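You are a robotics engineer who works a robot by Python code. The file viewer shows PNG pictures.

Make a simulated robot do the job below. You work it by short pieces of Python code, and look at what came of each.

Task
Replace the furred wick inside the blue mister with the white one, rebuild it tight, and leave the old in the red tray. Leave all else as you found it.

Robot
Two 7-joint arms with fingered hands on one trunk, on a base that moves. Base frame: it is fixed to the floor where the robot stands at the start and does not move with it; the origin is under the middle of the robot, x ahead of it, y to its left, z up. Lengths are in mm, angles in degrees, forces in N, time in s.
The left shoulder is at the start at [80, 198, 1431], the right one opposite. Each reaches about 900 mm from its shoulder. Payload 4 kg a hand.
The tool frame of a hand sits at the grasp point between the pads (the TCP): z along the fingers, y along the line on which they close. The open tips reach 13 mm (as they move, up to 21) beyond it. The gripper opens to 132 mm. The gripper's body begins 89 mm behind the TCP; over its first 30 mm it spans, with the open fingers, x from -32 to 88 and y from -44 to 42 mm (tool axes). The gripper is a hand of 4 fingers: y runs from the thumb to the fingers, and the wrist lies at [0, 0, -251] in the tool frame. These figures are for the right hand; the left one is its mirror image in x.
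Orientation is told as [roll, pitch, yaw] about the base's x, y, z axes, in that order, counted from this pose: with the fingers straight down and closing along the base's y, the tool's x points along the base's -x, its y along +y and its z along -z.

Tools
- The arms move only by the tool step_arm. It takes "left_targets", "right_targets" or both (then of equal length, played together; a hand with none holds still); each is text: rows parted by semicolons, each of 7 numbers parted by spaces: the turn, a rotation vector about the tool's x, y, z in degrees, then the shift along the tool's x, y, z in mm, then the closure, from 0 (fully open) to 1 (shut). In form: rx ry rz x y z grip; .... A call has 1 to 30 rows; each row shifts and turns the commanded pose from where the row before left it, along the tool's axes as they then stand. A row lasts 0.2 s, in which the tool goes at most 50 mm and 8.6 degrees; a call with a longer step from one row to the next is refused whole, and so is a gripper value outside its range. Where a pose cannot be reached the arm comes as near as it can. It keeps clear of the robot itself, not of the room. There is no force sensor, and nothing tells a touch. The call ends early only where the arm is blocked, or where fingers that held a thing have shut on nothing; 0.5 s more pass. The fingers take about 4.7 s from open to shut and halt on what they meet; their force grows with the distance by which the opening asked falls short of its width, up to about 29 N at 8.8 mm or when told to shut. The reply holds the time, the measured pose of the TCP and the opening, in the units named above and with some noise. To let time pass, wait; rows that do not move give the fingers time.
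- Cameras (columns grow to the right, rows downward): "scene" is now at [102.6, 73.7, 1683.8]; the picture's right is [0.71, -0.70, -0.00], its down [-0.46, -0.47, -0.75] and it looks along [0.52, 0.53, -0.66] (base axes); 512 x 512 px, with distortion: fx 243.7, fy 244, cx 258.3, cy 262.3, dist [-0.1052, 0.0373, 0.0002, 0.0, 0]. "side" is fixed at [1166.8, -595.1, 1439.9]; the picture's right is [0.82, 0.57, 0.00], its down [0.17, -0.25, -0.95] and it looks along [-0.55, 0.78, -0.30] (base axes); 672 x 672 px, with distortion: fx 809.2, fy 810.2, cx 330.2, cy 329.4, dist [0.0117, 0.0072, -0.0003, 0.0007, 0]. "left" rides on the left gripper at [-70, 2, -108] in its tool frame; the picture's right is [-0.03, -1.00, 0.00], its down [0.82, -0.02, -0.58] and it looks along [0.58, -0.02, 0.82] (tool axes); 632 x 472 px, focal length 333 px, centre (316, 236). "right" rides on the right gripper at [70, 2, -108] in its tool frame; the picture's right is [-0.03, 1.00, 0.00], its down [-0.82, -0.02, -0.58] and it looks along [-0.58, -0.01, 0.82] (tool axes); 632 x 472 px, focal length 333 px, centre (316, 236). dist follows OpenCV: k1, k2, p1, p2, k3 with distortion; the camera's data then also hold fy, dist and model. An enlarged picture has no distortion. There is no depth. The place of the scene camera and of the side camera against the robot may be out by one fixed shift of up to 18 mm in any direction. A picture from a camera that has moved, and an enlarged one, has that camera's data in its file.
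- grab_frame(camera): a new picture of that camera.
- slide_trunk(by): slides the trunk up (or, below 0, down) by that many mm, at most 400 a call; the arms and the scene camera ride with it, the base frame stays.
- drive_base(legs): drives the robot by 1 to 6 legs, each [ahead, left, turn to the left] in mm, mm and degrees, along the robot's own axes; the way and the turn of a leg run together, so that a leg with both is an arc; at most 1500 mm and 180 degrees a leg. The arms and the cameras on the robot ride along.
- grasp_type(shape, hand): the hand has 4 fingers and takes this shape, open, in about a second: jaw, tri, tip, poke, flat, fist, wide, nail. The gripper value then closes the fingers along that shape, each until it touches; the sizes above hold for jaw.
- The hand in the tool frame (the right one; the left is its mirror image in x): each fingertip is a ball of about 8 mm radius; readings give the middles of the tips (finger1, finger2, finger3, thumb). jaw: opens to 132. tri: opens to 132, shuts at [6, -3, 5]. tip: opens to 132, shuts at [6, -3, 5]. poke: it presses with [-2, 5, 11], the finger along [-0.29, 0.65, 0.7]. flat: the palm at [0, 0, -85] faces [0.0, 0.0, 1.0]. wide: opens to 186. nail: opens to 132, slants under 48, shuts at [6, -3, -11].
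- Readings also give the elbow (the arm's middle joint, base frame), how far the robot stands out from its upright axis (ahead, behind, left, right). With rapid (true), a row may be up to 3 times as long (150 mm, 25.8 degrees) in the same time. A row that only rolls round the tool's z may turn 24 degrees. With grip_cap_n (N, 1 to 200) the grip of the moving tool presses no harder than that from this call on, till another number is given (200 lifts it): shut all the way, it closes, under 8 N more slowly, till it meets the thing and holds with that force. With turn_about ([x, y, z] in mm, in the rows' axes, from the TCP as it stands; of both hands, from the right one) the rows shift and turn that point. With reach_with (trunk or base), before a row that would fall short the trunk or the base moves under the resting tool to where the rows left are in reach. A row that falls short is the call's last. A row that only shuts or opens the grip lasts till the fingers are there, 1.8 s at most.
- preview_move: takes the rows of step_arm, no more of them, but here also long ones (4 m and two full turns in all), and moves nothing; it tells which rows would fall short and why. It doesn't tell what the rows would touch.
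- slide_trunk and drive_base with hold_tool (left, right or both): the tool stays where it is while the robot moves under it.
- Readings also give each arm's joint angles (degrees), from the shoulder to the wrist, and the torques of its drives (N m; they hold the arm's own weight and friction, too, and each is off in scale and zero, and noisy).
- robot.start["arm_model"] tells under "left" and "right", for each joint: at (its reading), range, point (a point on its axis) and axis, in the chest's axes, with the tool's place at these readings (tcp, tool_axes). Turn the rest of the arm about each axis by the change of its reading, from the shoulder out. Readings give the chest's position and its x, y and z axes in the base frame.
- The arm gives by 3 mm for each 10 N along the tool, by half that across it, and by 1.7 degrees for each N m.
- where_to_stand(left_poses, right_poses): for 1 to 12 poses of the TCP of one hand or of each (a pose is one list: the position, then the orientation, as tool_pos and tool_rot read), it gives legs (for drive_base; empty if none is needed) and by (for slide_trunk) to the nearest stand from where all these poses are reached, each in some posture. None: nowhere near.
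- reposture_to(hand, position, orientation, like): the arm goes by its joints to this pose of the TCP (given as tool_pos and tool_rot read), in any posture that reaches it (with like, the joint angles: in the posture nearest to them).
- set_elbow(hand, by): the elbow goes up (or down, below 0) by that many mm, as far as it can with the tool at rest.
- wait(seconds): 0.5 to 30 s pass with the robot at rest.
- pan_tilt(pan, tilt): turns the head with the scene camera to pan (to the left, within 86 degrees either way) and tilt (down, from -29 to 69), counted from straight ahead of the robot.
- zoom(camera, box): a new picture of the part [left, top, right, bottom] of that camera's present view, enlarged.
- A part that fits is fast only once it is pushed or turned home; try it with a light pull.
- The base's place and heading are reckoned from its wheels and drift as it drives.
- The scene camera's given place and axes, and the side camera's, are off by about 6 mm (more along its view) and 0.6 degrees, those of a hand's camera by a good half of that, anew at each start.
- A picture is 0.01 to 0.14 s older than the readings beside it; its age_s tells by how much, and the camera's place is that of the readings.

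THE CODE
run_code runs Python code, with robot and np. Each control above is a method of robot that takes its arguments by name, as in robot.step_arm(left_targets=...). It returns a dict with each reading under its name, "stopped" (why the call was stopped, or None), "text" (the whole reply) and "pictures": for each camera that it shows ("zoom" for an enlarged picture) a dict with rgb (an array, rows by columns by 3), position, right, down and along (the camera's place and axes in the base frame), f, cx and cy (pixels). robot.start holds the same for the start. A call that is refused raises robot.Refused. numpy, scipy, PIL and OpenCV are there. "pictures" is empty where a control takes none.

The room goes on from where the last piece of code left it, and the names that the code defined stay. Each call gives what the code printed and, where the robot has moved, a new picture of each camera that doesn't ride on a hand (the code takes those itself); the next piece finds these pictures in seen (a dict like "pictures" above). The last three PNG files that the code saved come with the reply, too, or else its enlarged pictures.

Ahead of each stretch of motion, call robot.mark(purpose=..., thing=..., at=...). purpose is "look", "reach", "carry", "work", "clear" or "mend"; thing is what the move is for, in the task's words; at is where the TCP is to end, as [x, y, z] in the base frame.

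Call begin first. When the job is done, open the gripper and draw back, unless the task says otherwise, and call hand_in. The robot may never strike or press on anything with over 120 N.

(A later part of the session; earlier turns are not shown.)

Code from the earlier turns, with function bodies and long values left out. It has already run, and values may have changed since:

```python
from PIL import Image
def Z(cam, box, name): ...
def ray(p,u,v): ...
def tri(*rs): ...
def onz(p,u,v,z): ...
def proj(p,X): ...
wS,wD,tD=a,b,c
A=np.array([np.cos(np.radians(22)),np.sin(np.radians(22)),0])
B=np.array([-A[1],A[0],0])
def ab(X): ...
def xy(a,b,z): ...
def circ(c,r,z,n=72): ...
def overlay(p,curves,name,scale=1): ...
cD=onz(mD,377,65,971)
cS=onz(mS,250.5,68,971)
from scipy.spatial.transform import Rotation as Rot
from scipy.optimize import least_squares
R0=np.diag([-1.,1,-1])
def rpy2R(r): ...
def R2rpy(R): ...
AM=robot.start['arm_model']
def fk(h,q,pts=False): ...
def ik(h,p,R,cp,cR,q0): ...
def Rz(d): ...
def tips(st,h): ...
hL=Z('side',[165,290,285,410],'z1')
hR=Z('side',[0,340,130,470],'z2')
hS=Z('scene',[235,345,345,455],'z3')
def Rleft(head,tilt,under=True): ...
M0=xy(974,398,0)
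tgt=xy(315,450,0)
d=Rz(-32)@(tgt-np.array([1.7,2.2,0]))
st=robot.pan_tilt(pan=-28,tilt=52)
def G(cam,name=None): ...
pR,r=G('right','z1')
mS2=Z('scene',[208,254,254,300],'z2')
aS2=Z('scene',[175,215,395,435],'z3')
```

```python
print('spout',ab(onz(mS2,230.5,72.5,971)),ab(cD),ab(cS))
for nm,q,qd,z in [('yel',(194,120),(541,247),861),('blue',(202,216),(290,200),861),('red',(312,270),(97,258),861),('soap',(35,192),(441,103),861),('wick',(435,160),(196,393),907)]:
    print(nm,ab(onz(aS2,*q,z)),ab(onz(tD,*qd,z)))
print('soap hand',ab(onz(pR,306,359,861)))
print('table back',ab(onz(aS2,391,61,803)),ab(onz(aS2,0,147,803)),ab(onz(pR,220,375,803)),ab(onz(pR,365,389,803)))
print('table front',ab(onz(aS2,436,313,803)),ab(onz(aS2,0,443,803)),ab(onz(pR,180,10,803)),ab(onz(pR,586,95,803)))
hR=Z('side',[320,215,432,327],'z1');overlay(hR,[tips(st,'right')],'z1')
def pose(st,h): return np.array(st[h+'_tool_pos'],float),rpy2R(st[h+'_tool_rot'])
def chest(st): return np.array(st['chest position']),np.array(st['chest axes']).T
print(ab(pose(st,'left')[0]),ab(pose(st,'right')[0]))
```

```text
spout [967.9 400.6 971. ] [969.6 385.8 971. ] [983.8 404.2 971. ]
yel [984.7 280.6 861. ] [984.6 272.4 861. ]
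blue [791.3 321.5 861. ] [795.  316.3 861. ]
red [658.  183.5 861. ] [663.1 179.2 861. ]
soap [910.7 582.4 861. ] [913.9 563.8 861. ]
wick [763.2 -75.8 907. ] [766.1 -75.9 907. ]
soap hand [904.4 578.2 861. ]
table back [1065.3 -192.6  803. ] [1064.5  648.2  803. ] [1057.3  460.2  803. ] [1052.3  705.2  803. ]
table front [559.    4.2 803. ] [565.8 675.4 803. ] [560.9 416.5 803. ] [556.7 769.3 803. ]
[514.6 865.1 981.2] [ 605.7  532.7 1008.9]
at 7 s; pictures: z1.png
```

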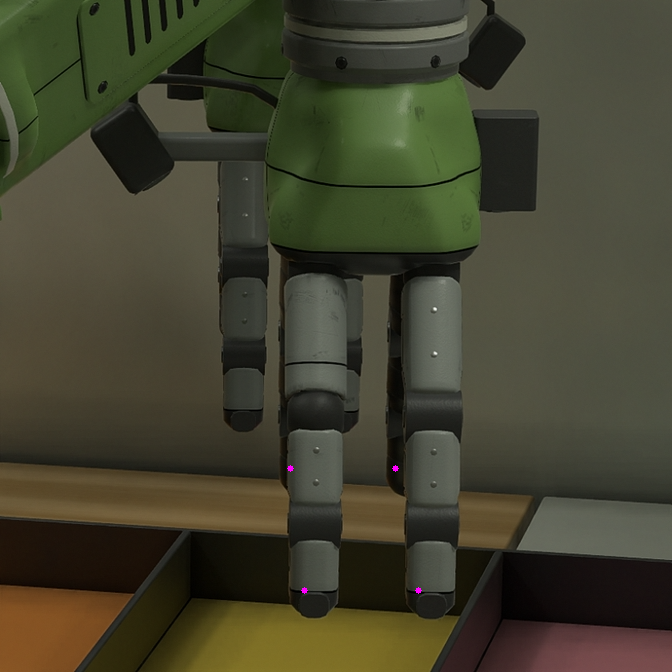

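```python
from scipy.interpolate import CubicSpline
def rows_of(p,R,seq):
    out=[]
    for p2,R2,g in seq:
        rv=Rot.from_matrix(R.T@R2).as_rotvec(degrees=True);t=R.T@(p2-p)
        out.append(' '.join('%.3f'%v for v in [*rv,*t,g]));p,R=p2,R2
    return '; '.join(out)
def ease(n):
    s=np.arange(1,n+1)/n;return 0.45*s+0.55*(s*s*(3-2*s))
def curve(pts,rad=40):
    pts=[np.array(p,float) for p in pts];out=[pts[0]]
    for i in range(1,len(pts)-1):
        a,b,c=pts[i-1:i+2];la,lc=np.linalg.norm(a-b),np.linalg.norm(c-b)
        r1=min(rad,la*0.5);r2=min(rad,lc*0.5);u=b+(a-b)*r1/la;v=b+(c-b)*r2/lc
        for t in np.linspace(0,1,12): out.append((1-t)**2*u+2*t*(1-t)*b+t*t*v)
    out.append(pts[-1]);out=np.array(out);L=np.r_[0,np.cumsum(np.linalg.norm(np.diff(out,axis=0),axis=1))]
    return (lambda s: np.array([np.interp(s*L[-1],L,out[:,k]) for k in range(3)])),L[-1]
def slerp(Ra,Rb,s): return Ra@Rot.from_rotvec(Rot.from_matrix(Ra.T@Rb).as_rotvec()*s).as_matrix()
def swingtwist(Ra,Rb,s,extra=0):
    ax=np.cross(Ra[:,2],Rb[:,2]);an=np.arctan2(np.linalg.norm(ax),Ra[:,2]@Rb[:,2]);ax=ax/max(np.linalg.norm(ax),1e-9)
    Rs=Rot.from_rotvec(ax*an).as_matrix()@Ra;D=Rs.T@Rb;tw=np.degrees(np.arctan2(D[1,0],D[0,0]))+extra
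    return Rot.from_rotvec(ax*an*s).as_matrix()@Ra@Rz(tw*s),tw
M=xy(966,399,0)
RL=Rleft(22-35,30,True);hd=RL[:,2]*[1,1,0];hd/=np.linalg.norm(hd)
pLg=M+[0,0,846]-15*hd;pLpre=pLg-115*RL[:,2]
pl,Rl=pose(st,'left');cp,cR=chest(st)
f,L=curve([pl,xy(720,590,985),pLpre],150);print(L,ab(pLpre))
for extra in (0,360,-360):
    tw=swingtwist(Rl,RL,1,extra)[1]
    if abs(tw)>300: continue
    print('twist',tw);q=np.array(st['left_joint angles'])
    for i,s in enumerate(np.linspace(0,1,21)[1:]):
        q,e=ik('left',f(s),swingtwist(Rl,RL,s,extra)[0],cp,cR,q)
        if i%4==3:print(q.round(),round(e,1))
    for dz in (-60,-120,-160):
        q2,e=ik('left',pLpre,RL,cp+[0,0,dz],cR,q);q3,e=ik('left',pLg,RL,cp+[0,0,dz],cR,q2);print(dz,q2.round(),q3.round(),round(e,1))
    seq=[(f(s),swingtwist(Rl,RL,s,extra)[0],0) for s in np.linspace(0,1,31)[1:]]
    print(robot.preview_move(left_targets=rows_of(pl,Rl,seq))['text'])
```

```text
552.042424402853 [872.1 464.7 903.5]
twist -132.6
[  21.  -47.   59.   98.   61. -134.  149.] 0.0
[   6.  -60.   77.   83.   51. -104.  171.] 0.0
[ -2. -65.  94.  53.  56. -67. 171.] 31.6
[-15. -45.  94.  17.  73. -36. 171.] 34.3
[-25. -14.  70.   3.  99. -22. 171.] 9.8
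-60 [-26. -24.  85.   3.  99. -20. 171.] [-30.  20.  36.   3.  99. -18. 171.] 7.6
-120 [-26. -29.  94.   3. 100. -21. 171.] [-30.   8.  54.   3.  99. -16. 171.] 27.9
-160 [-26. -31.  94.   9. 101. -22. 171.] [-31.   2.  64.   3.  99. -15. 171.] 39.8
left hand would fall short: row 10, 11, 12, 13, 14, 15, 16, 17, 18, 19, 20, 21, 22, 23, 24, 25, 26, 27, 28, 29, 30 (row 10: the arm would meet the robot's body; short by 5.0 mm and 1.0 degrees; the last pose is in reach with the trunk moved by -150.0 mm; with reach_with the robot looks for a place from which the rows are in reach)
left fingertips at the last pose, as now bent (base frame): [[612.0, 684.0, 885.0], [630.0, 680.0, 916.0], [663.0, 824.0, 916.0], [646.0, 829.0, 885.0]]
twist 227.4
[  21.  -37.   45.  107.   68. -142.   84.] 0.0
[   6.  -30.   31.  115.   63. -124.   43.] 0.0
[ -9. -21.  19. 114.  52. -99.  -5.] 0.0
[-19.  -9.   8. 102.  44. -69. -59.] 0.0
[ -25.    8.   -3.   80.   48.  -37. -126.] 0.0
-60 [ -25.    4.    2.   89.   42.  -48. -112.] [ -30.   29.   -7.   55.   49.  -27. -132.] 0.0
-120 [ -25.    2.    8.   96.   41.  -59. -102.] [ -30.   23.   -1.   68.   38.  -40. -113.] 0.0
-160 [-25.   1.  12. 100.  41. -67. -96.] [ -30.   21.    3.   74.   36.  -47. -105.] 0.0
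left hand would fall short: row 26, 27, 28, 29, 30 (row 26: the arm would meet the other arm; short by 15.0 mm and 6.0 degrees; the last pose is in reach with the trunk moved by -150.0 mm; with reach_with the robot looks for a place from which the rows are in reach)
left fingertips at the last pose, as now bent (base frame): [[612.0, 685.0, 885.0], [630.0, 681.0, 916.0], [663.0, 825.0, 916.0], [646.0, 829.0, 885.0]]
at 7 s; pictures: scene, side
```

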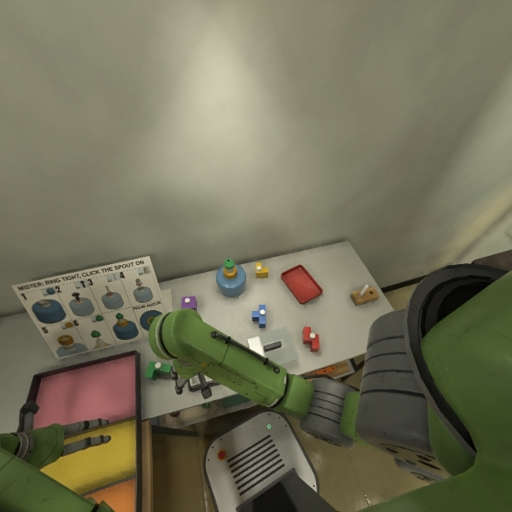

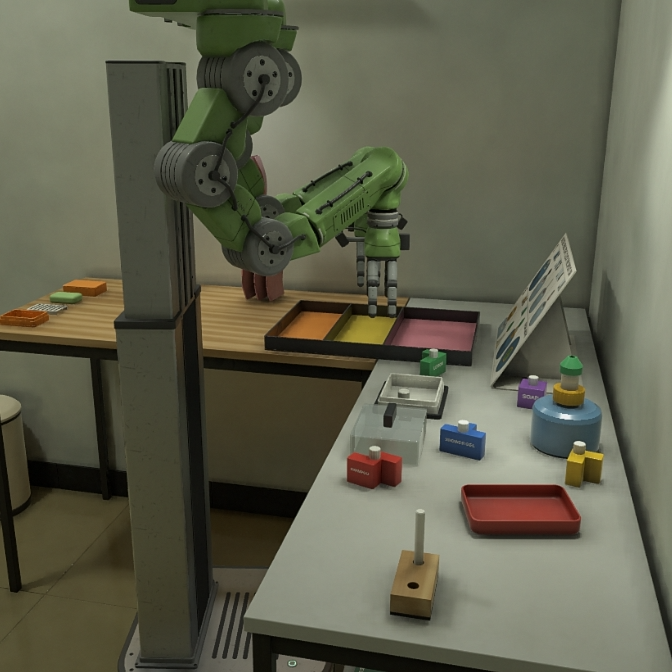

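```python
OBS={'soap':(880,942,548,612,862),'blue':(750,832,300,365,862),'yellow':(955,1015,235,300,862),'red':(605,710,150,215,862),'glass':(595,735,225,390,880),'dish':(590,750,415,620,845),'green':(620,690,630,760,862),'tray3':(295,790,755,1100,845),'wall':(1064,2000,-2000,2000,3000),'table':(558,1064,-195,1400,803),'tray':(800,975,60,195,826),'block':(738,790,-152,-50,835)}
def boxd(P,o):
    a0,a1,b0,b1,h=o;Q=np.c_[P@A,P@B,P[:,2]]
    d=np.c_[np.maximum(np.maximum(a0-Q[:,0],Q[:,0]-a1),0),np.maximum(np.maximum(b0-Q[:,1],Q[:,1]-b1),0),np.maximum(Q[:,2]-h,0)]
    return np.linalg.norm(d,axis=1)
def handpts(h,p,R,w=132):
    sx=1 if h=='right' else -1;y=w/2+8;L=[]
    for x in (-18,18):
        for s in (-1,1): L+= [(x,s*y,5,8),(x,s*max(y,45),-20,10),(x,s*max(y-10,50),-45,10),(x,s*30,-85,12),(x,s*28,-115,16)]
    L+=[(sx*70,2,-108,21),(0,0,-160,42),(0,0,-200,50),(0,0,-251,62)]
    L=np.array(L,float);return p+L[:,:3]@R.T,L[:,3]
def clear(h,seq,w=132):
    res={}
    for p,R,g in seq:
        P,r=handpts(h,p,R,132*(1-g))
        for k,o in OBS.items(): res[k]=min(res.get(k,1e9),round(float((boxd(P,o)-r).min())))
    return {k:v for k,v in res.items() if v<60}
seqL=[(f(s),swingtwist(Rl,RL,t,360)[0],0) for s,t in zip(ease(30),np.linspace(0,1,31)[1:])]
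print(clear('left',seqL),clear('left',[(pLpre+(pLg-pLpre)*s,RL,0) for s in np.linspace(0,1,10)]))
pr,Rr=pose(st,'right');RD=rpy2R([0,0,22])
fr,Lr=curve([pr,xy(800,420,1045),M+[0,0,1030]],200)
sr=np.r_[ease(18),np.ones(12)]
seqR=[(fr(s),slerp(Rr,RD,s),0.58*s) for s in sr]
print(clear('right',seqR))
pv=robot.preview_move(left_targets=rows_of(pl,Rl,seqL),right_targets=rows_of(pr,Rr,seqR));print(pv['text'])
```

```text
{'soap': 10, 'blue': 40, 'dish': 33, 'green': 53} {'soap': 21, 'blue': 21, 'yellow': 43, 'dish': 31, 'wall': 49, 'table': 15}
{'wall': 36}
every row is in reach
left fingertips at the last pose, as now bent (base frame): [[612.0, 684.0, 885.0], [630.0, 680.0, 916.0], [664.0, 824.0, 916.0], [646.0, 829.0, 885.0]]
right fingertips at the last pose, as now bent (base frame): [[700.0, 792.0, 1025.0], [734.0, 806.0, 1025.0], [789.0, 668.0, 1025.0], [756.0, 655.0, 1025.0]]
at 7 s; pictures: scene, side
```

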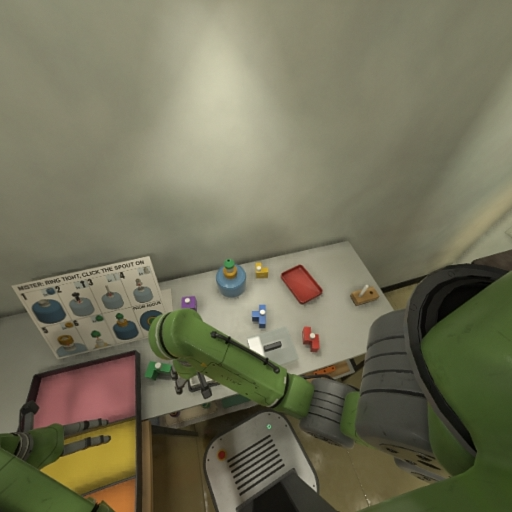

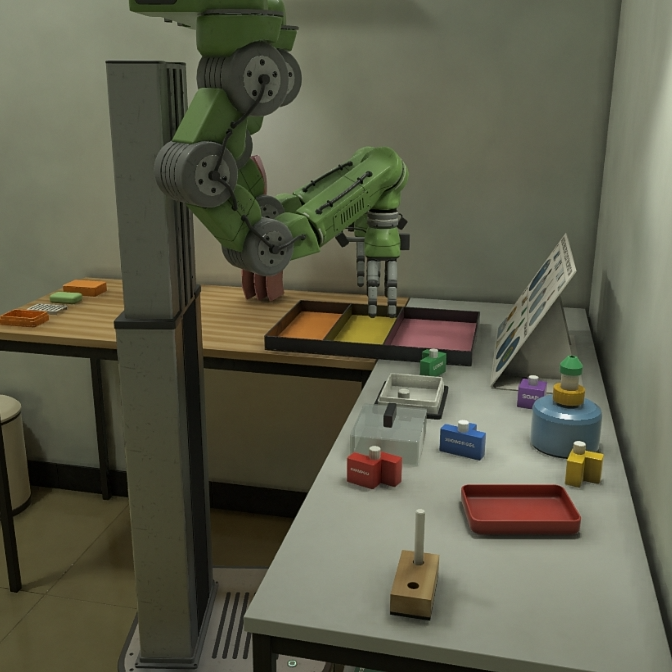

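```python
pLpre=pLg-115*RL[:,2]+[0,0,20]
f,L=curve([pl,xy(720,570,1000),pLpre],150)
seqL=[(f(s),swingtwist(Rl,RL,t,360)[0],0) for s,t in zip(ease(30),np.linspace(0,1,31)[1:])]
print(clear('left',seqL))
pv=robot.preview_move(left_targets=rows_of(pl,Rl,seqL),right_targets=rows_of(pr,Rr,seqR));print(pv['text'][:80])
def show(st,hs=('left','right')):
    print('t',st['clock'],'stopped',st['stopped'],'chest',st['chest position'])
    for h in hs:
        print(h,'ab',ab(st[h+'_tool_pos']),'rot',st[h+'_tool_rot'],'w',st[h+'_grip_width'],'q',st[h+'_joint angles'],'\n   tq',st[h+'_joint torques'],'tips',st[h+'_fingertips'])
def mark(pu,th,at): robot.mark(purpose=pu,thing=th,at=[float(v) for v in np.round(at)])
if pv['text'].startswith('every row'):
    mark('reach','blue mister',pLpre)
    st=robot.step_arm(left_targets=rows_of(pl,Rl,seqL),right_targets=rows_of(pr,Rr,seqR));show(st);print(ab(pLpre),R2rpy(RL),st['pictures'].keys())
    if st['stopped'] is None:
        st=robot.slide_trunk(by=-120,hold_tool='both');show(st)
```

```text
{'soap': 29, 'blue': 52, 'dish': 53}
every row is in reach
left fingertips at the last pose, as now bent (base frame)
t 14.6 stopped None chest [104.2, 539.3, 1425.0]
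left ab [869.8 462.1 922.7] rot [-0.1, 59.6, 167.0] w 132.1 q [-25.7, 5.0, 0.1, 83.4, 43.7, -41.0, -118.8] 
   tq [0.69, 12.44, 7.95, 7.81, 0.23, 0.5, 0.15] tips [[-17.8, 73.3, 5.6], [17.5, 74.3, 5.3], [17.9, -74.2, 5.2], [-17.7, -73.9, 4.8]]
right ab [ 965.1  400.  1029. ] rot [0.3, -0.1, 22.2] w 56.3 q [0.8, 30.0, 37.4, 35.8, 133.9, 129.0, 55.1] 
   tq [-1.01, 15.75, 12.37, 7.42, 0.04, 0.05, 0.04] tips [[18.5, 34.7, 4.7], [-17.0, 34.9, 4.9], [-18.3, -34.9, 5.6], [18.3, -36.2, 5.1]]
[872.1 464.7 923.5] [  0.  60. 167.] dict_keys([])
t 17.0 stopped None chest [104.2, 539.6, 1307.6]
left ab [871.7 462.5 923.4] rot [-0.1, 59.6, 167.0] w 132.1 q [-25.6, 3.6, 4.8, 101.7, 40.2, -63.8, -97.9] 
   tq [0.88, 12.68, 8.08, 7.37, 0.17, 0.62, 0.17] tips [[-17.8, 73.3, 5.6], [17.5, 74.3, 5.3], [17.9, -74.2, 5.2], [-17.7, -73.9, 4.8]]
right ab [ 964.3  398.9 1030.3] rot [0.3, -0.1, 22.2] w 56.3 q [0.8, 33.7, 55.0, 23.6, 121.4, 146.4, 42.6] 
   tq [-1.62, 16.85, 11.42, 6.85, 0.19, -0.1, 0.09] tips [[18.5, 34.7, 4.7], [-17.0, 34.9, 4.9], [-18.3, -34.9, 5.6], [18.3, -36.2, 5.1]]
at 17 s; pictures: scene, side
```

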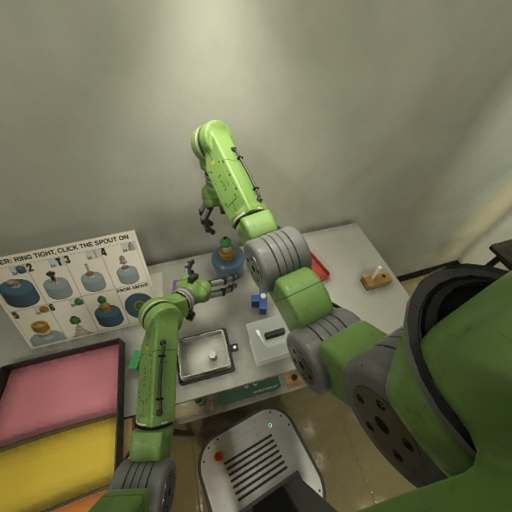

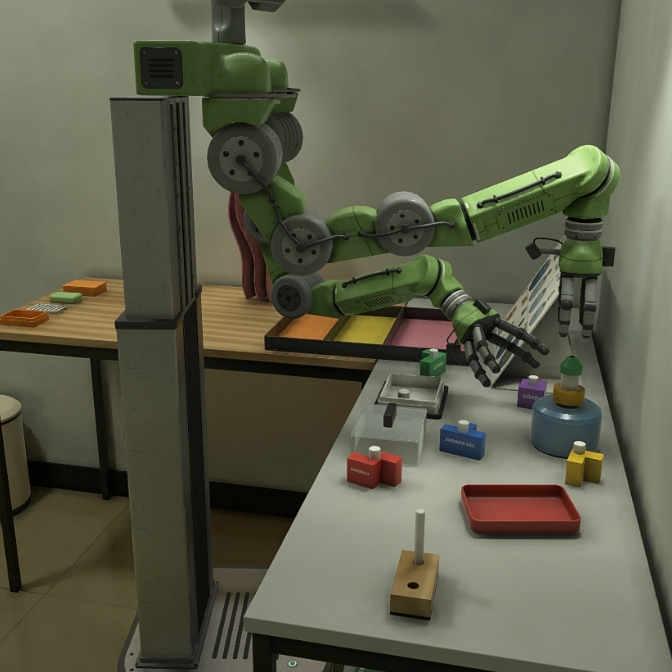

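```python
pR,_=G('right','z1');pL,_=G('left','z2')
hD=Z('side',[510,270,650,410],'z3');overlay(hD,[tips(st,'right')],'z3')
for p in (pR,pL):print({k:v for k,v in p.items() if k!='rgb'})
```

```text
{'position': array([ 679.4,  706.8, 1137.9]), 'right': array([-0.3535,  0.9354,  0.0046]), 'down': array([0.7637, 0.2857, 0.5789]), 'along': array([ 0.5402,  0.2082, -0.8154]), 'f': 333.0, 'cx': 316.0, 'cy': 236.0, 'age_s': 0.029}
{'position': array([508.7, 782.8, 916.8]), 'right': array([ 0.2104,  0.9775, -0.0193]), 'down': array([-0.081 ,  0.0372,  0.996 ]), 'along': array([ 0.9743, -0.2079,  0.087 ]), 'f': 333.0, 'cx': 316.0, 'cy': 236.0, 'age_s': 0.032}
at 17 s; pictures: z1.png, z2.png, z3.png
```

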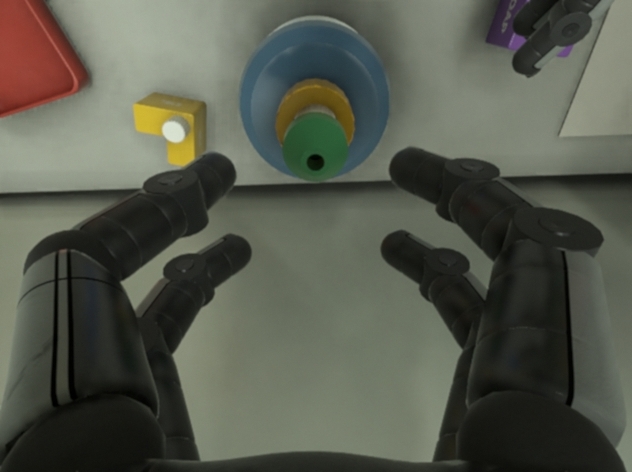

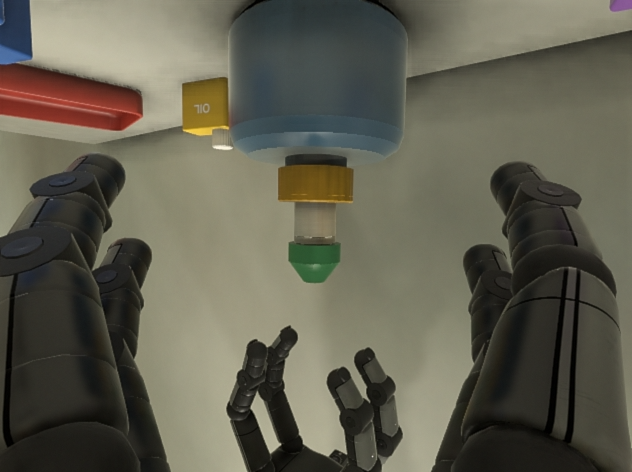

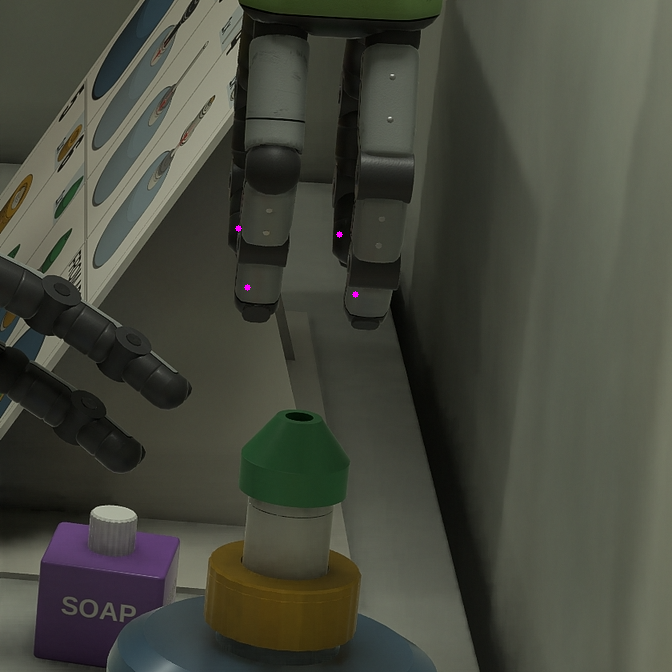

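```python
zR=Z('right',[190,5,440,275],'z1');zL=Z('left',[200,120,430,400],'z2')
print(zR['rgb'].shape,zL['rgb'].shape)
X,e=tri(ray(pR,315.5,162),ray(pL,315,282));print(X,ab(X),e)
def ballring(p,X,r=8,n=24):
    out=[]
    for x in np.atleast_2d(X):
        d=x-np.array(p['position']);d/=np.linalg.norm(d);u=np.cross(d,p['down']);u/=np.linalg.norm(u);v=np.cross(d,u)
        t=np.linspace(0,2*np.pi,n)[:,None];out.append(x+r*(np.cos(t)*u+np.sin(t)*v))
    return out
dz=X[2]-971
prof=[(57,803),(60,808),(60,869),(46,883),(27,892),(27,914),(15,930),(19,942),(19,954),(8,971)]
overlay(zR,[circ(X,r,z+dz,40) for r,z in prof]+ballring(zR,tips(st,'right')),'z1',1.5)
overlay(zL,[circ(X,r,z+dz,24) for r,z in prof]+ballring(zL,tips(st,'right')),'z2',1.5)
overlay(pL,[circ(X,r,z+dz,24) for r,z in prof]+ballring(pL,tips(st,'left')),'z3',1.5)
```

```text
(472, 632, 3) (472, 632, 3)
[744.7 732.2 971.9] [964.8 399.9 971.9] [0.2, 0.2]
at 17 s; pictures: z1.png, z2.png, z3.png
```

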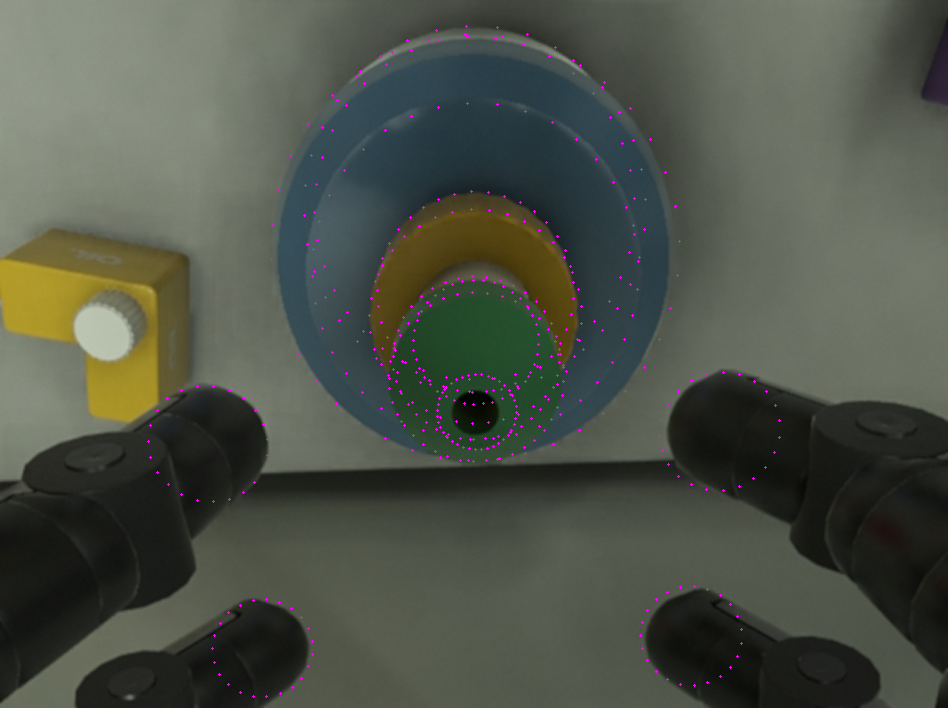

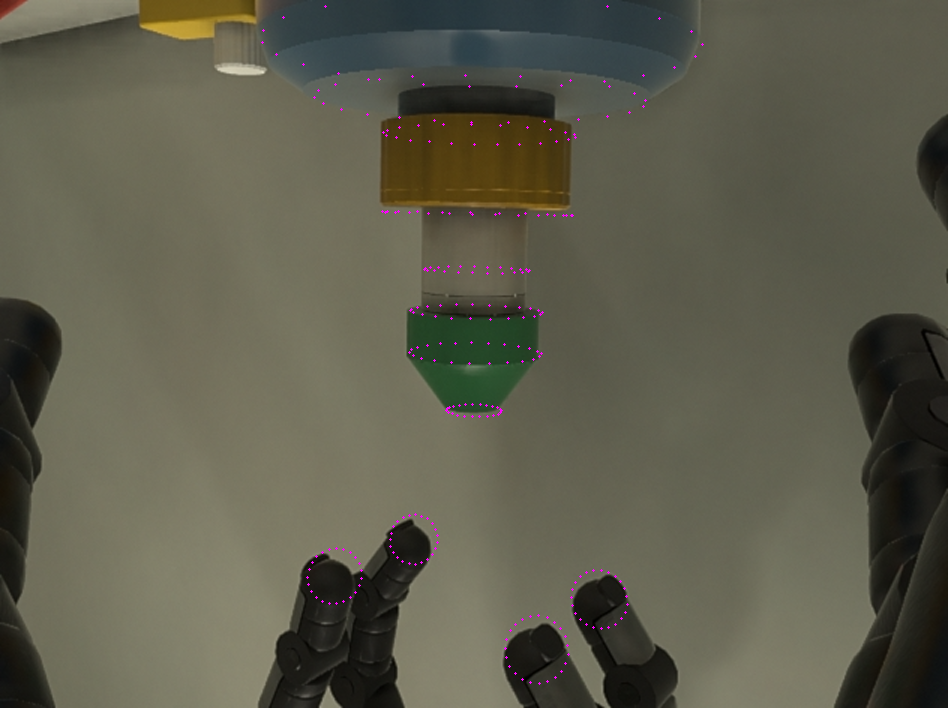

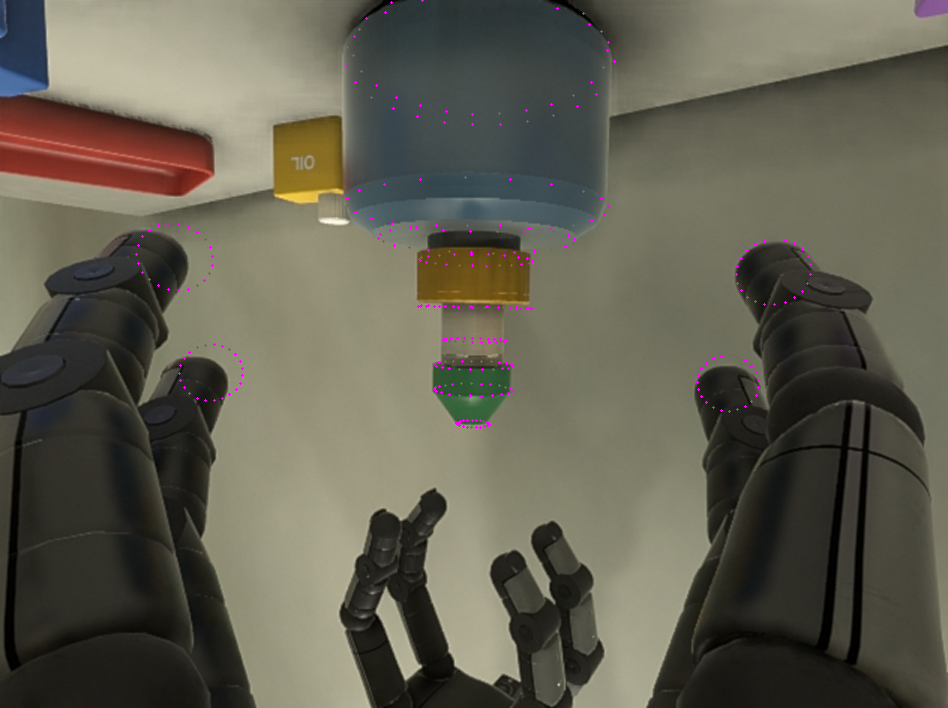

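```python
M=np.array([744.7,732.2,0])
pLg=M+[0,0,846]-15*hd
pl,Rl=pose(st,'left');pr,Rr=pose(st,'right')
sR=[(pr,Rr,.58),(M+[0,0,954],RD,.58),(M+[0,0,907],RD,.58)]+[(M+[0,0,907],rpy2R([0,0,22+y]),.58) for y in (-30,-60,-90,-120,-60,0,30,60,90,120)]
sL=[(pLg,RL,0)]*len(sR)
print(robot.preview_move(left_targets=rows_of(pl,Rl,sL),right_targets=rows_of(pr,Rr,sR))['text'])
cp,cR=chest(st)
for y in (-120,-60,0,60,120): print(y,ik('right',M+[0,0,907],rpy2R([0,0,22+y]),cp,cR,np.array(st['right_joint angles'])-[0,0,0,0,0,0,y])[0].round())
print(clear('left',[(pl+(pLg-pl)*s,RL,0) for s in np.linspace(0,1,10)]))
print('wall/table back',ab(onz(pR,300,183,803)),ab(onz(pR,600,173,803)),ab(onz(pR,20,193,803)))
```

```text
every row is in reach
left fingertips at the last pose, as now bent (base frame): [[709.0, 664.0, 827.0], [726.0, 660.0, 859.0], [760.0, 804.0, 859.0], [743.0, 808.0, 827.0]]
right fingertips at the last pose, as now bent (base frame): [[738.0, 693.0, 902.0], [710.0, 715.0, 901.0], [753.0, 770.0, 901.0], [782.0, 749.0, 901.0]]
-120 [  0.  35.  20.  51. 129. 136. 171.]
-60 [  0.  30.  40.  32. 135. 126. 117.]
0 [  0.  30.  40.  32. 135. 126.  57.]
60 [  0.  30.  40.  32. 135. 126.  -3.]
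120 [  0.  30.  40.  32. 135. 126. -63.]
{'soap': 30, 'blue': 23, 'yellow': 45, 'dish': 41, 'wall': 50, 'table': 15}
wall/table back [1060.  381.  803.] [1056.2  708.9  803. ] [1064.6   65.6  803. ]
at 17 s; pictures: scene, side
```

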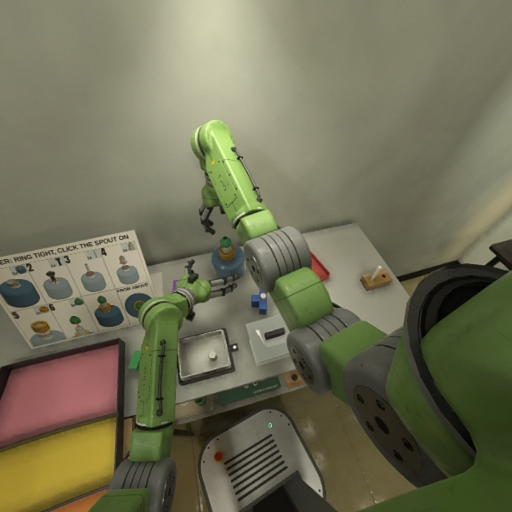

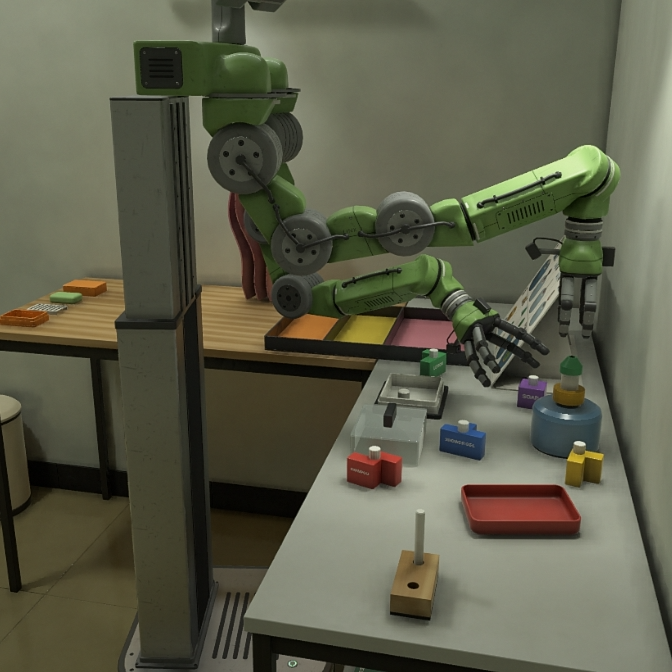

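```python
GR={'left':0.0,'right':0.58}
def plan(h,pts,R=None,g=None,step=30,rad=40,n=None,start=None,rot=(0,1)):
    p0,Ra=start if start is not None else pose(st,h)
    R=Ra if R is None else R;g=GR[h] if g is None else g
    f,L=curve([p0]+list(pts),rad);ang=np.degrees(Rot.from_matrix(Ra.T@R).magnitude())
    if n is None:n=int(max(1,np.ceil(L/step),np.ceil(ang/6.2/(rot[1]-rot[0]))))
    return [(f(s),slerp(Ra,R,np.clip((s-rot[0])/(rot[1]-rot[0]),0,1)),g) for s in ease(n)]
def run(h,seq,quiet=False,start=None,**kw):
    global st
    p0,Ra=start if start is not None else pose(st,h)
    for i in range(0,len(seq),30):
        s=seq[i:i+30];st=robot.step_arm(**{h+'_targets':rows_of(p0,Ra,s)},**kw);p0,Ra=s[-1][:2];GR[h]=s[-1][2]
        if st['stopped']:break
    if not quiet or st['stopped']: show(st,(h,));print('   aim',ab(seq[-1][0]))
    return st['stopped'] is None
def grip(h,g,n=1,**kw):
    global st
    st=robot.step_arm(**{h+'_targets':'; '.join(['0 0 0 0 0 0 %.3f'%g]*n)},**kw);GR[h]=g;show(st,(h,))
mark('reach','blue mister (tank)',pLg)
if run('left',plan('left',[pLg],RL,step=16)):
    grip('left',0.3)
pR,_=G('right','z1');Z('side',[460,330,630,500],'z2');pL,_=G('left','z3')
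```

```text
t 19.0 stopped None chest [104.6, 538.9, 1308.1]
left ab [953.1 408.6 842.7] rot [-0.5, 60.0, 166.8] w 132.1 q [-29.7, 23.7, -4.5, 70.5, 37.8, -39.2, -112.6] 
   tq [0.39, 17.29, 9.47, 8.19, 0.01, 0.48, 0.26] tips [[-17.8, 73.3, 5.6], [17.5, 74.3, 5.3], [17.9, -74.2, 5.2], [-17.7, -73.9, 4.8]]
   aim [952.5 408.5 846. ]
t 20.4 stopped None chest [103.9, 538.7, 1307.5]
left ab [950.4 409.8 843.4] rot [-0.3, 60.0, 166.9] w 108.5 q [-29.7, 23.5, -4.4, 70.7, 37.7, -39.5, -112.4] 
   tq [2.26, 17.5, 9.68, 8.2, -0.02, 0.81, 0.43] tips [[-17.7, 59.0, 5.7], [18.2, 62.1, 6.2], [18.1, -64.3, 4.8], [-19.5, -59.5, 6.7]]
at 20 s; pictures: scene, side, z1.png, z2.png, z3.png
```

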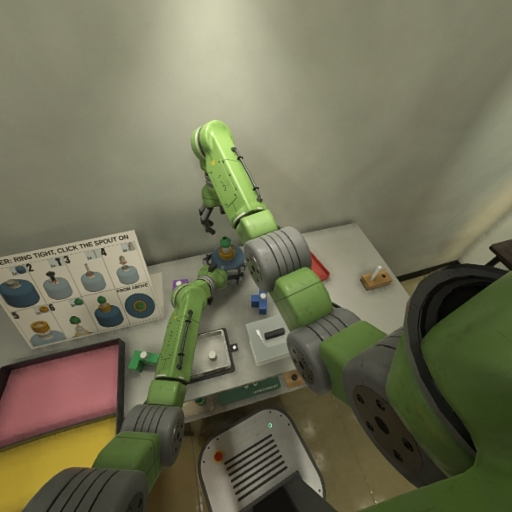

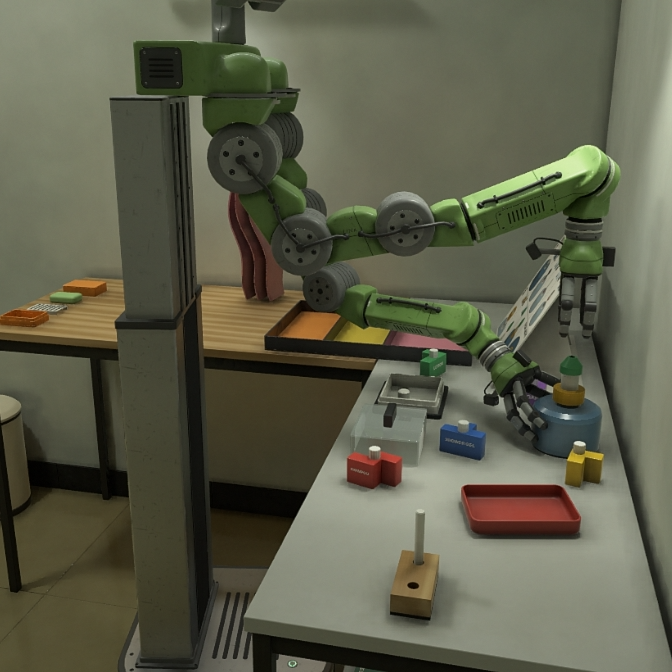

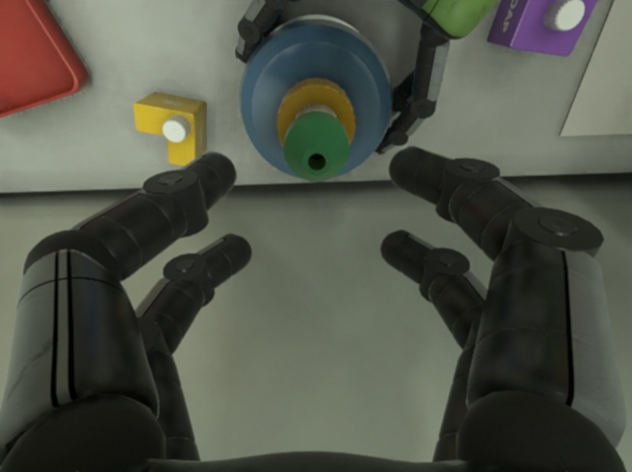

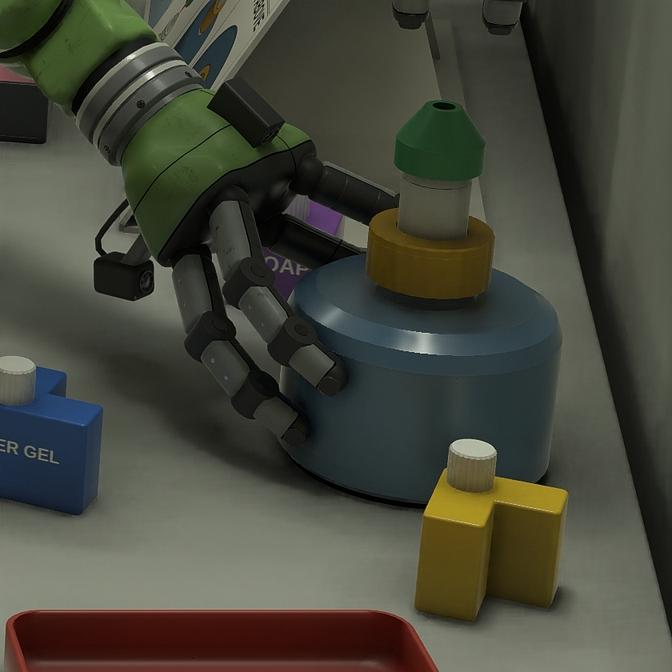

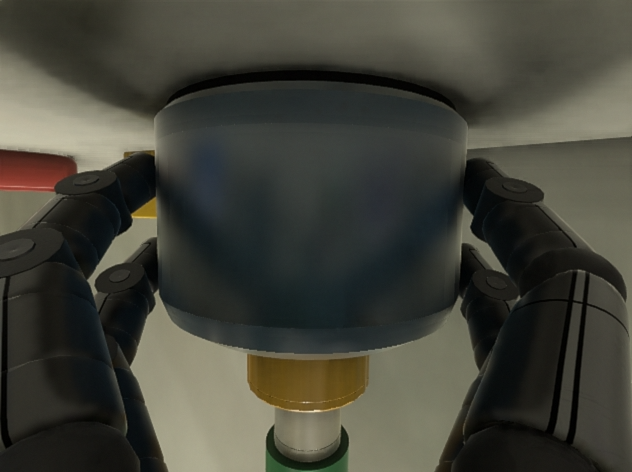

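```python
ps=[G('right')[0] for _ in range(5)]
print(np.array([p['position'] for p in ps]));print(np.array([p['along'] for p in ps]))
show(st,('right',))
pr,Rr=pose(st,'right');print(Rr.T@(ps[0]['position']-pr),Rr.T@ps[0]['along'],Rr.T@ps[0]['right'])
X=onz(ps[0],317,161.5,971.9);print(X,ab(X))
```

```text
[[ 680.3  706.  1139.6]
 [ 680.3  706.  1139.6]
 [ 680.3  706.  1139.6]
 [ 680.3  706.  1139.6]
 [ 680.3  706.  1139.6]]
[[ 0.5402  0.2084 -0.8152]
 [ 0.5402  0.2084 -0.8152]
 [ 0.5402  0.2084 -0.8152]
 [ 0.5402  0.2084 -0.8152]
 [ 0.5402  0.2084 -0.8152]]
t 20.4 stopped None chest [103.9, 538.7, 1307.5]
right ab [ 964.9  399.1 1029.6] rot [0.3, -0.1, 22.2] w 56.3 q [0.8, 33.7, 54.8, 23.7, 121.5, 146.3, 42.7] 
   tq [-1.44, 16.34, 11.98, 7.0, 0.03, -0.03, 0.08] tips [[18.5, 34.7, 4.7], [-17.0, 34.9, 4.9], [-18.3, -34.9, 5.6], [18.3, -36.2, 5.1]]
[  69.43926178    1.45096256 -110.11527428] [-0.57747364 -0.01543165  0.81613951] [-0.02497437  0.99967835  0.00127788]
[745.7 732.1 971.9] [965.7 399.4 971.9]
at 20 s; pictures: none, as the robot has not moved
```

```python
M=xy(965.3,400.0,0)
mark('reach','green spout',M+[0,0,953])
run('right',plan('right',[M+[0,0,953]],RD,step=13))
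def look(boxR=(190,70,440,330),boxD=(520,325,620,425),left=True):
    global zR,zD,pL
    zR=Z('right',list(boxR),'z1');zD=Z('side',list(boxD),'z2')
    if left: pL,_=G('left','z3')
look()
pr,Rr=pose(st,'right')
overlay(zR,[circ(pr,r,z,40) for r,z in [(4.8,971.9),(19,955),(27,913)]]+ballring(zR,tips(st,'right')),'z1',1.5)
```

```text
t 22.0 stopped None chest [103.9, 538.7, 1307.5]
right ab [965.2 398.4 950.6] rot [-0.2, 0.3, 22.1] w 56.3 q [0.5, 30.9, 43.1, 32.5, 129.0, 135.6, 50.8] 
   tq [-1.22, 15.81, 12.62, 7.45, 0.1, -0.08, 0.07] tips [[18.5, 34.7, 4.7], [-17.0, 34.9, 4.9], [-18.3, -34.9, 5.6], [18.3, -36.2, 5.1]]
   aim [965.3 400.  953. ]
at 22 s; pictures: scene, side, z2.png, z3.png, z1.png
```

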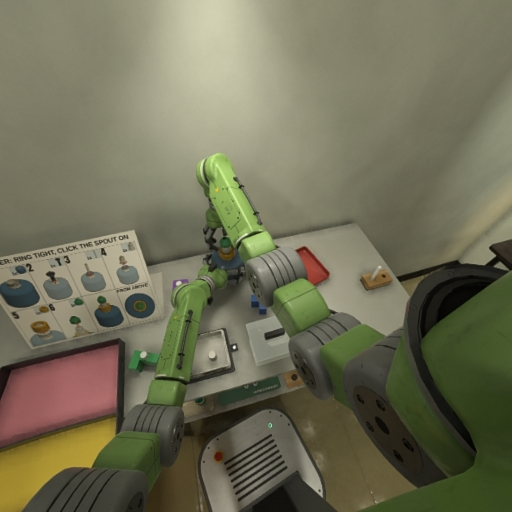

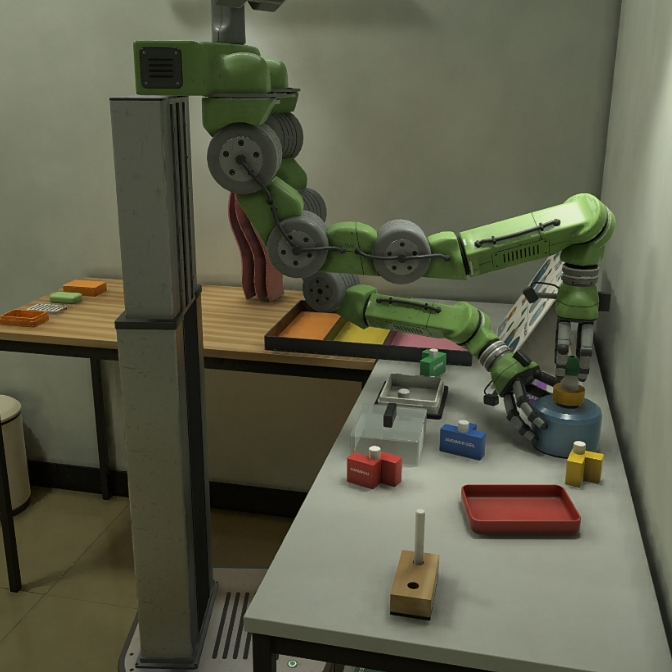

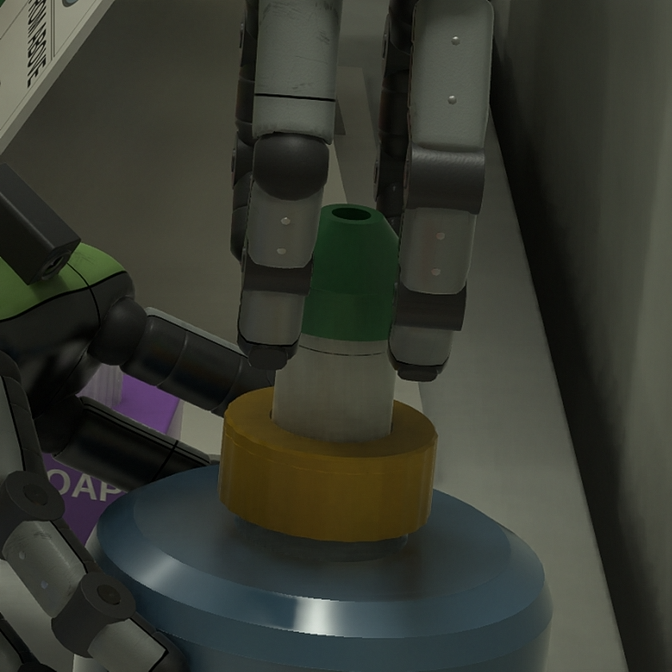

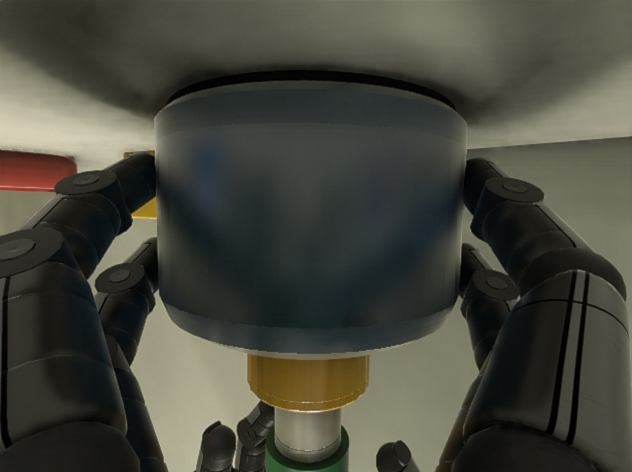

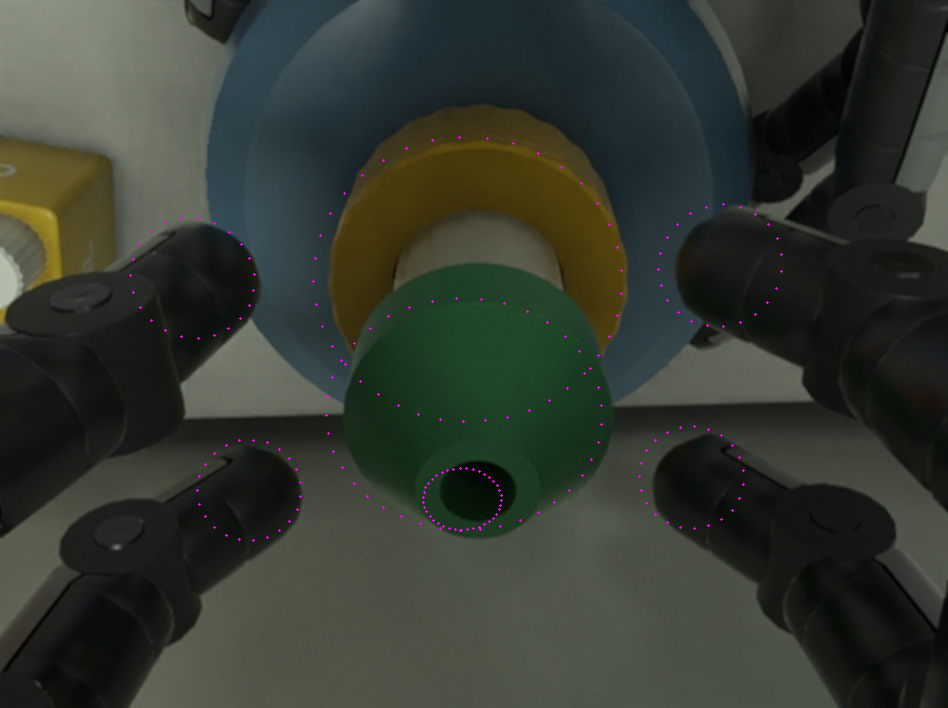

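```python
pr,Rr=pose(st,'right')
tp=pr+xy(0,1.2,2.2)
run('right',[(tp,Rr,0.62),(tp,Rr,0.9)])
look()
```

```text
t 24.3 stopped None chest [103.9, 538.7, 1307.6]
right ab [964.6 399.1 957.2] rot [0.0, 0.0, 21.6] w 21.8 q [0.5, 30.7, 43.9, 32.5, 128.4, 136.5, 50.7] 
   tq [-1.56, 16.6, 12.14, 6.63, 0.08, -0.03, 0.08] tips [[17.9, 13.0, 3.3], [-18.0, 14.3, 3.0], [-17.7, -15.7, 3.5], [19.6, -13.5, 2.6]]
   aim [965.2 399.6 952.8]
at 24 s; pictures: scene, side, z1.png, z2.png, z3.png
```

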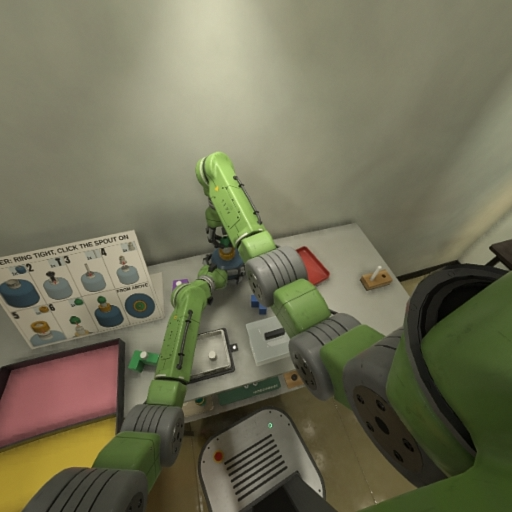

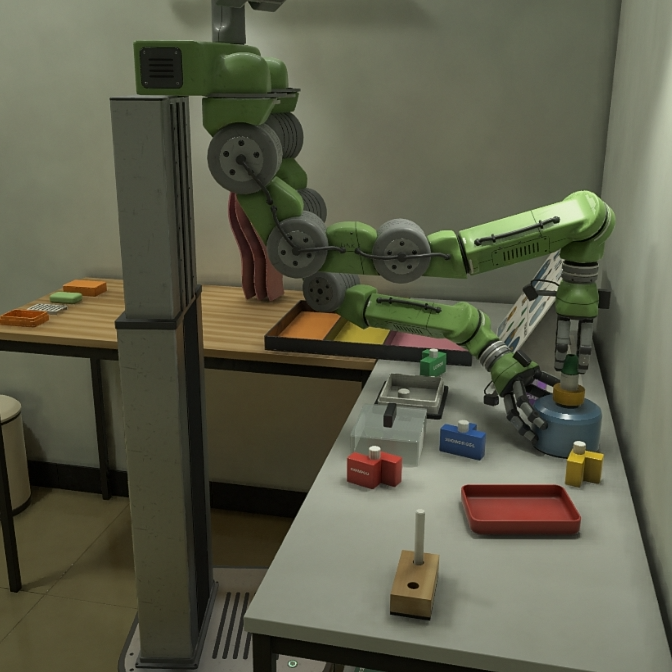

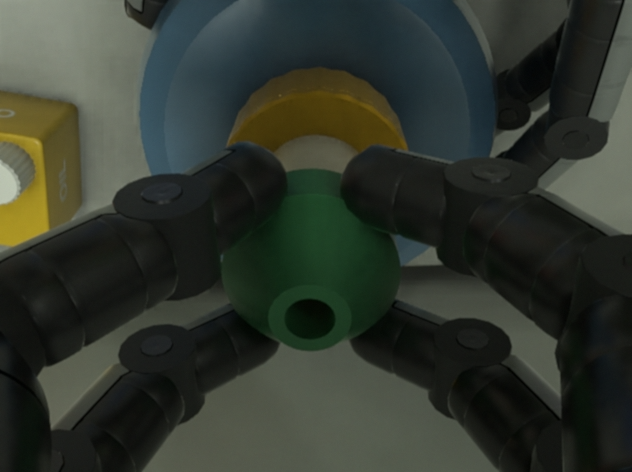

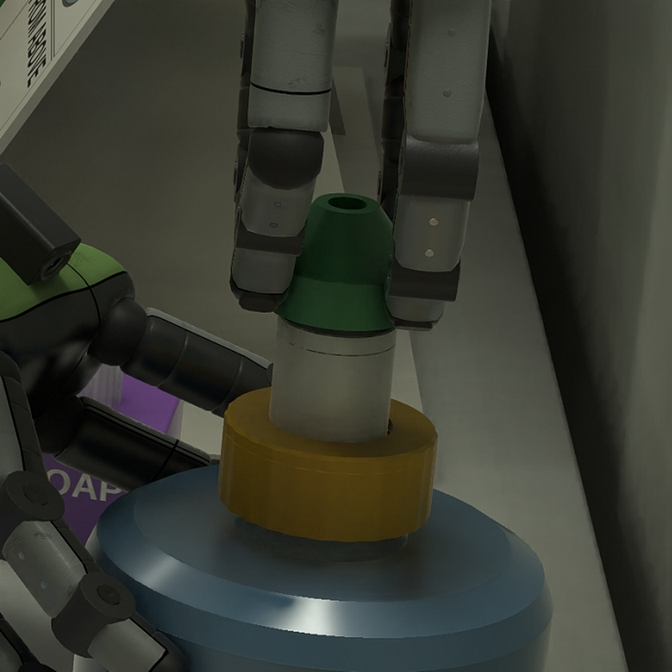

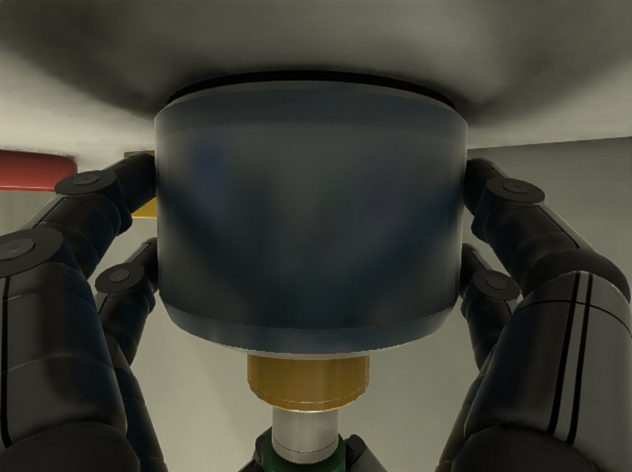

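```python
pr,Rr=pose(st,'right');spout_grip=(pr.copy(),Rr.copy())
mark('work','green spout (pull off)',pr+[0,0,36])
run('right',[(pr+[0,0,z],Rr,0.9) for z in (2,5,8,12,17,23,30,36)])
show(st,('left',))
look(boxD=(520,315,620,415))
```

```text
t 27.1 stopped None chest [103.9, 538.7, 1307.5]
right ab [965.3 399.7 991.8] rot [0.0, 0.1, 21.6] w 21.8 q [0.4, 32.0, 48.6, 29.4, 124.3, 142.2, 46.7] 
   tq [-1.99, 16.06, 12.41, 7.34, 0.1, -0.1, 0.09] tips [[17.9, 13.0, 3.3], [-18.0, 14.3, 3.0], [-17.7, -15.7, 3.5], [19.6, -13.5, 2.6]]
   aim [964.6 399.1 993.2]
t 27.1 stopped None chest [103.9, 538.7, 1307.5]
left ab [950.6 409.9 843.3] rot [-0.3, 59.9, 166.7] w 107.6 q [-29.6, 23.6, -4.5, 70.6, 38.0, -39.6, -112.6] 
   tq [3.08, 17.97, 9.45, 8.1, -0.12, 0.78, 0.39] tips [[-17.7, 59.0, 5.7], [18.2, 62.1, 6.2], [18.1, -64.3, 4.8], [-19.8, -60.1, 5.6]]
at 27 s; pictures: scene, side, z1.png, z2.png, z3.png
```

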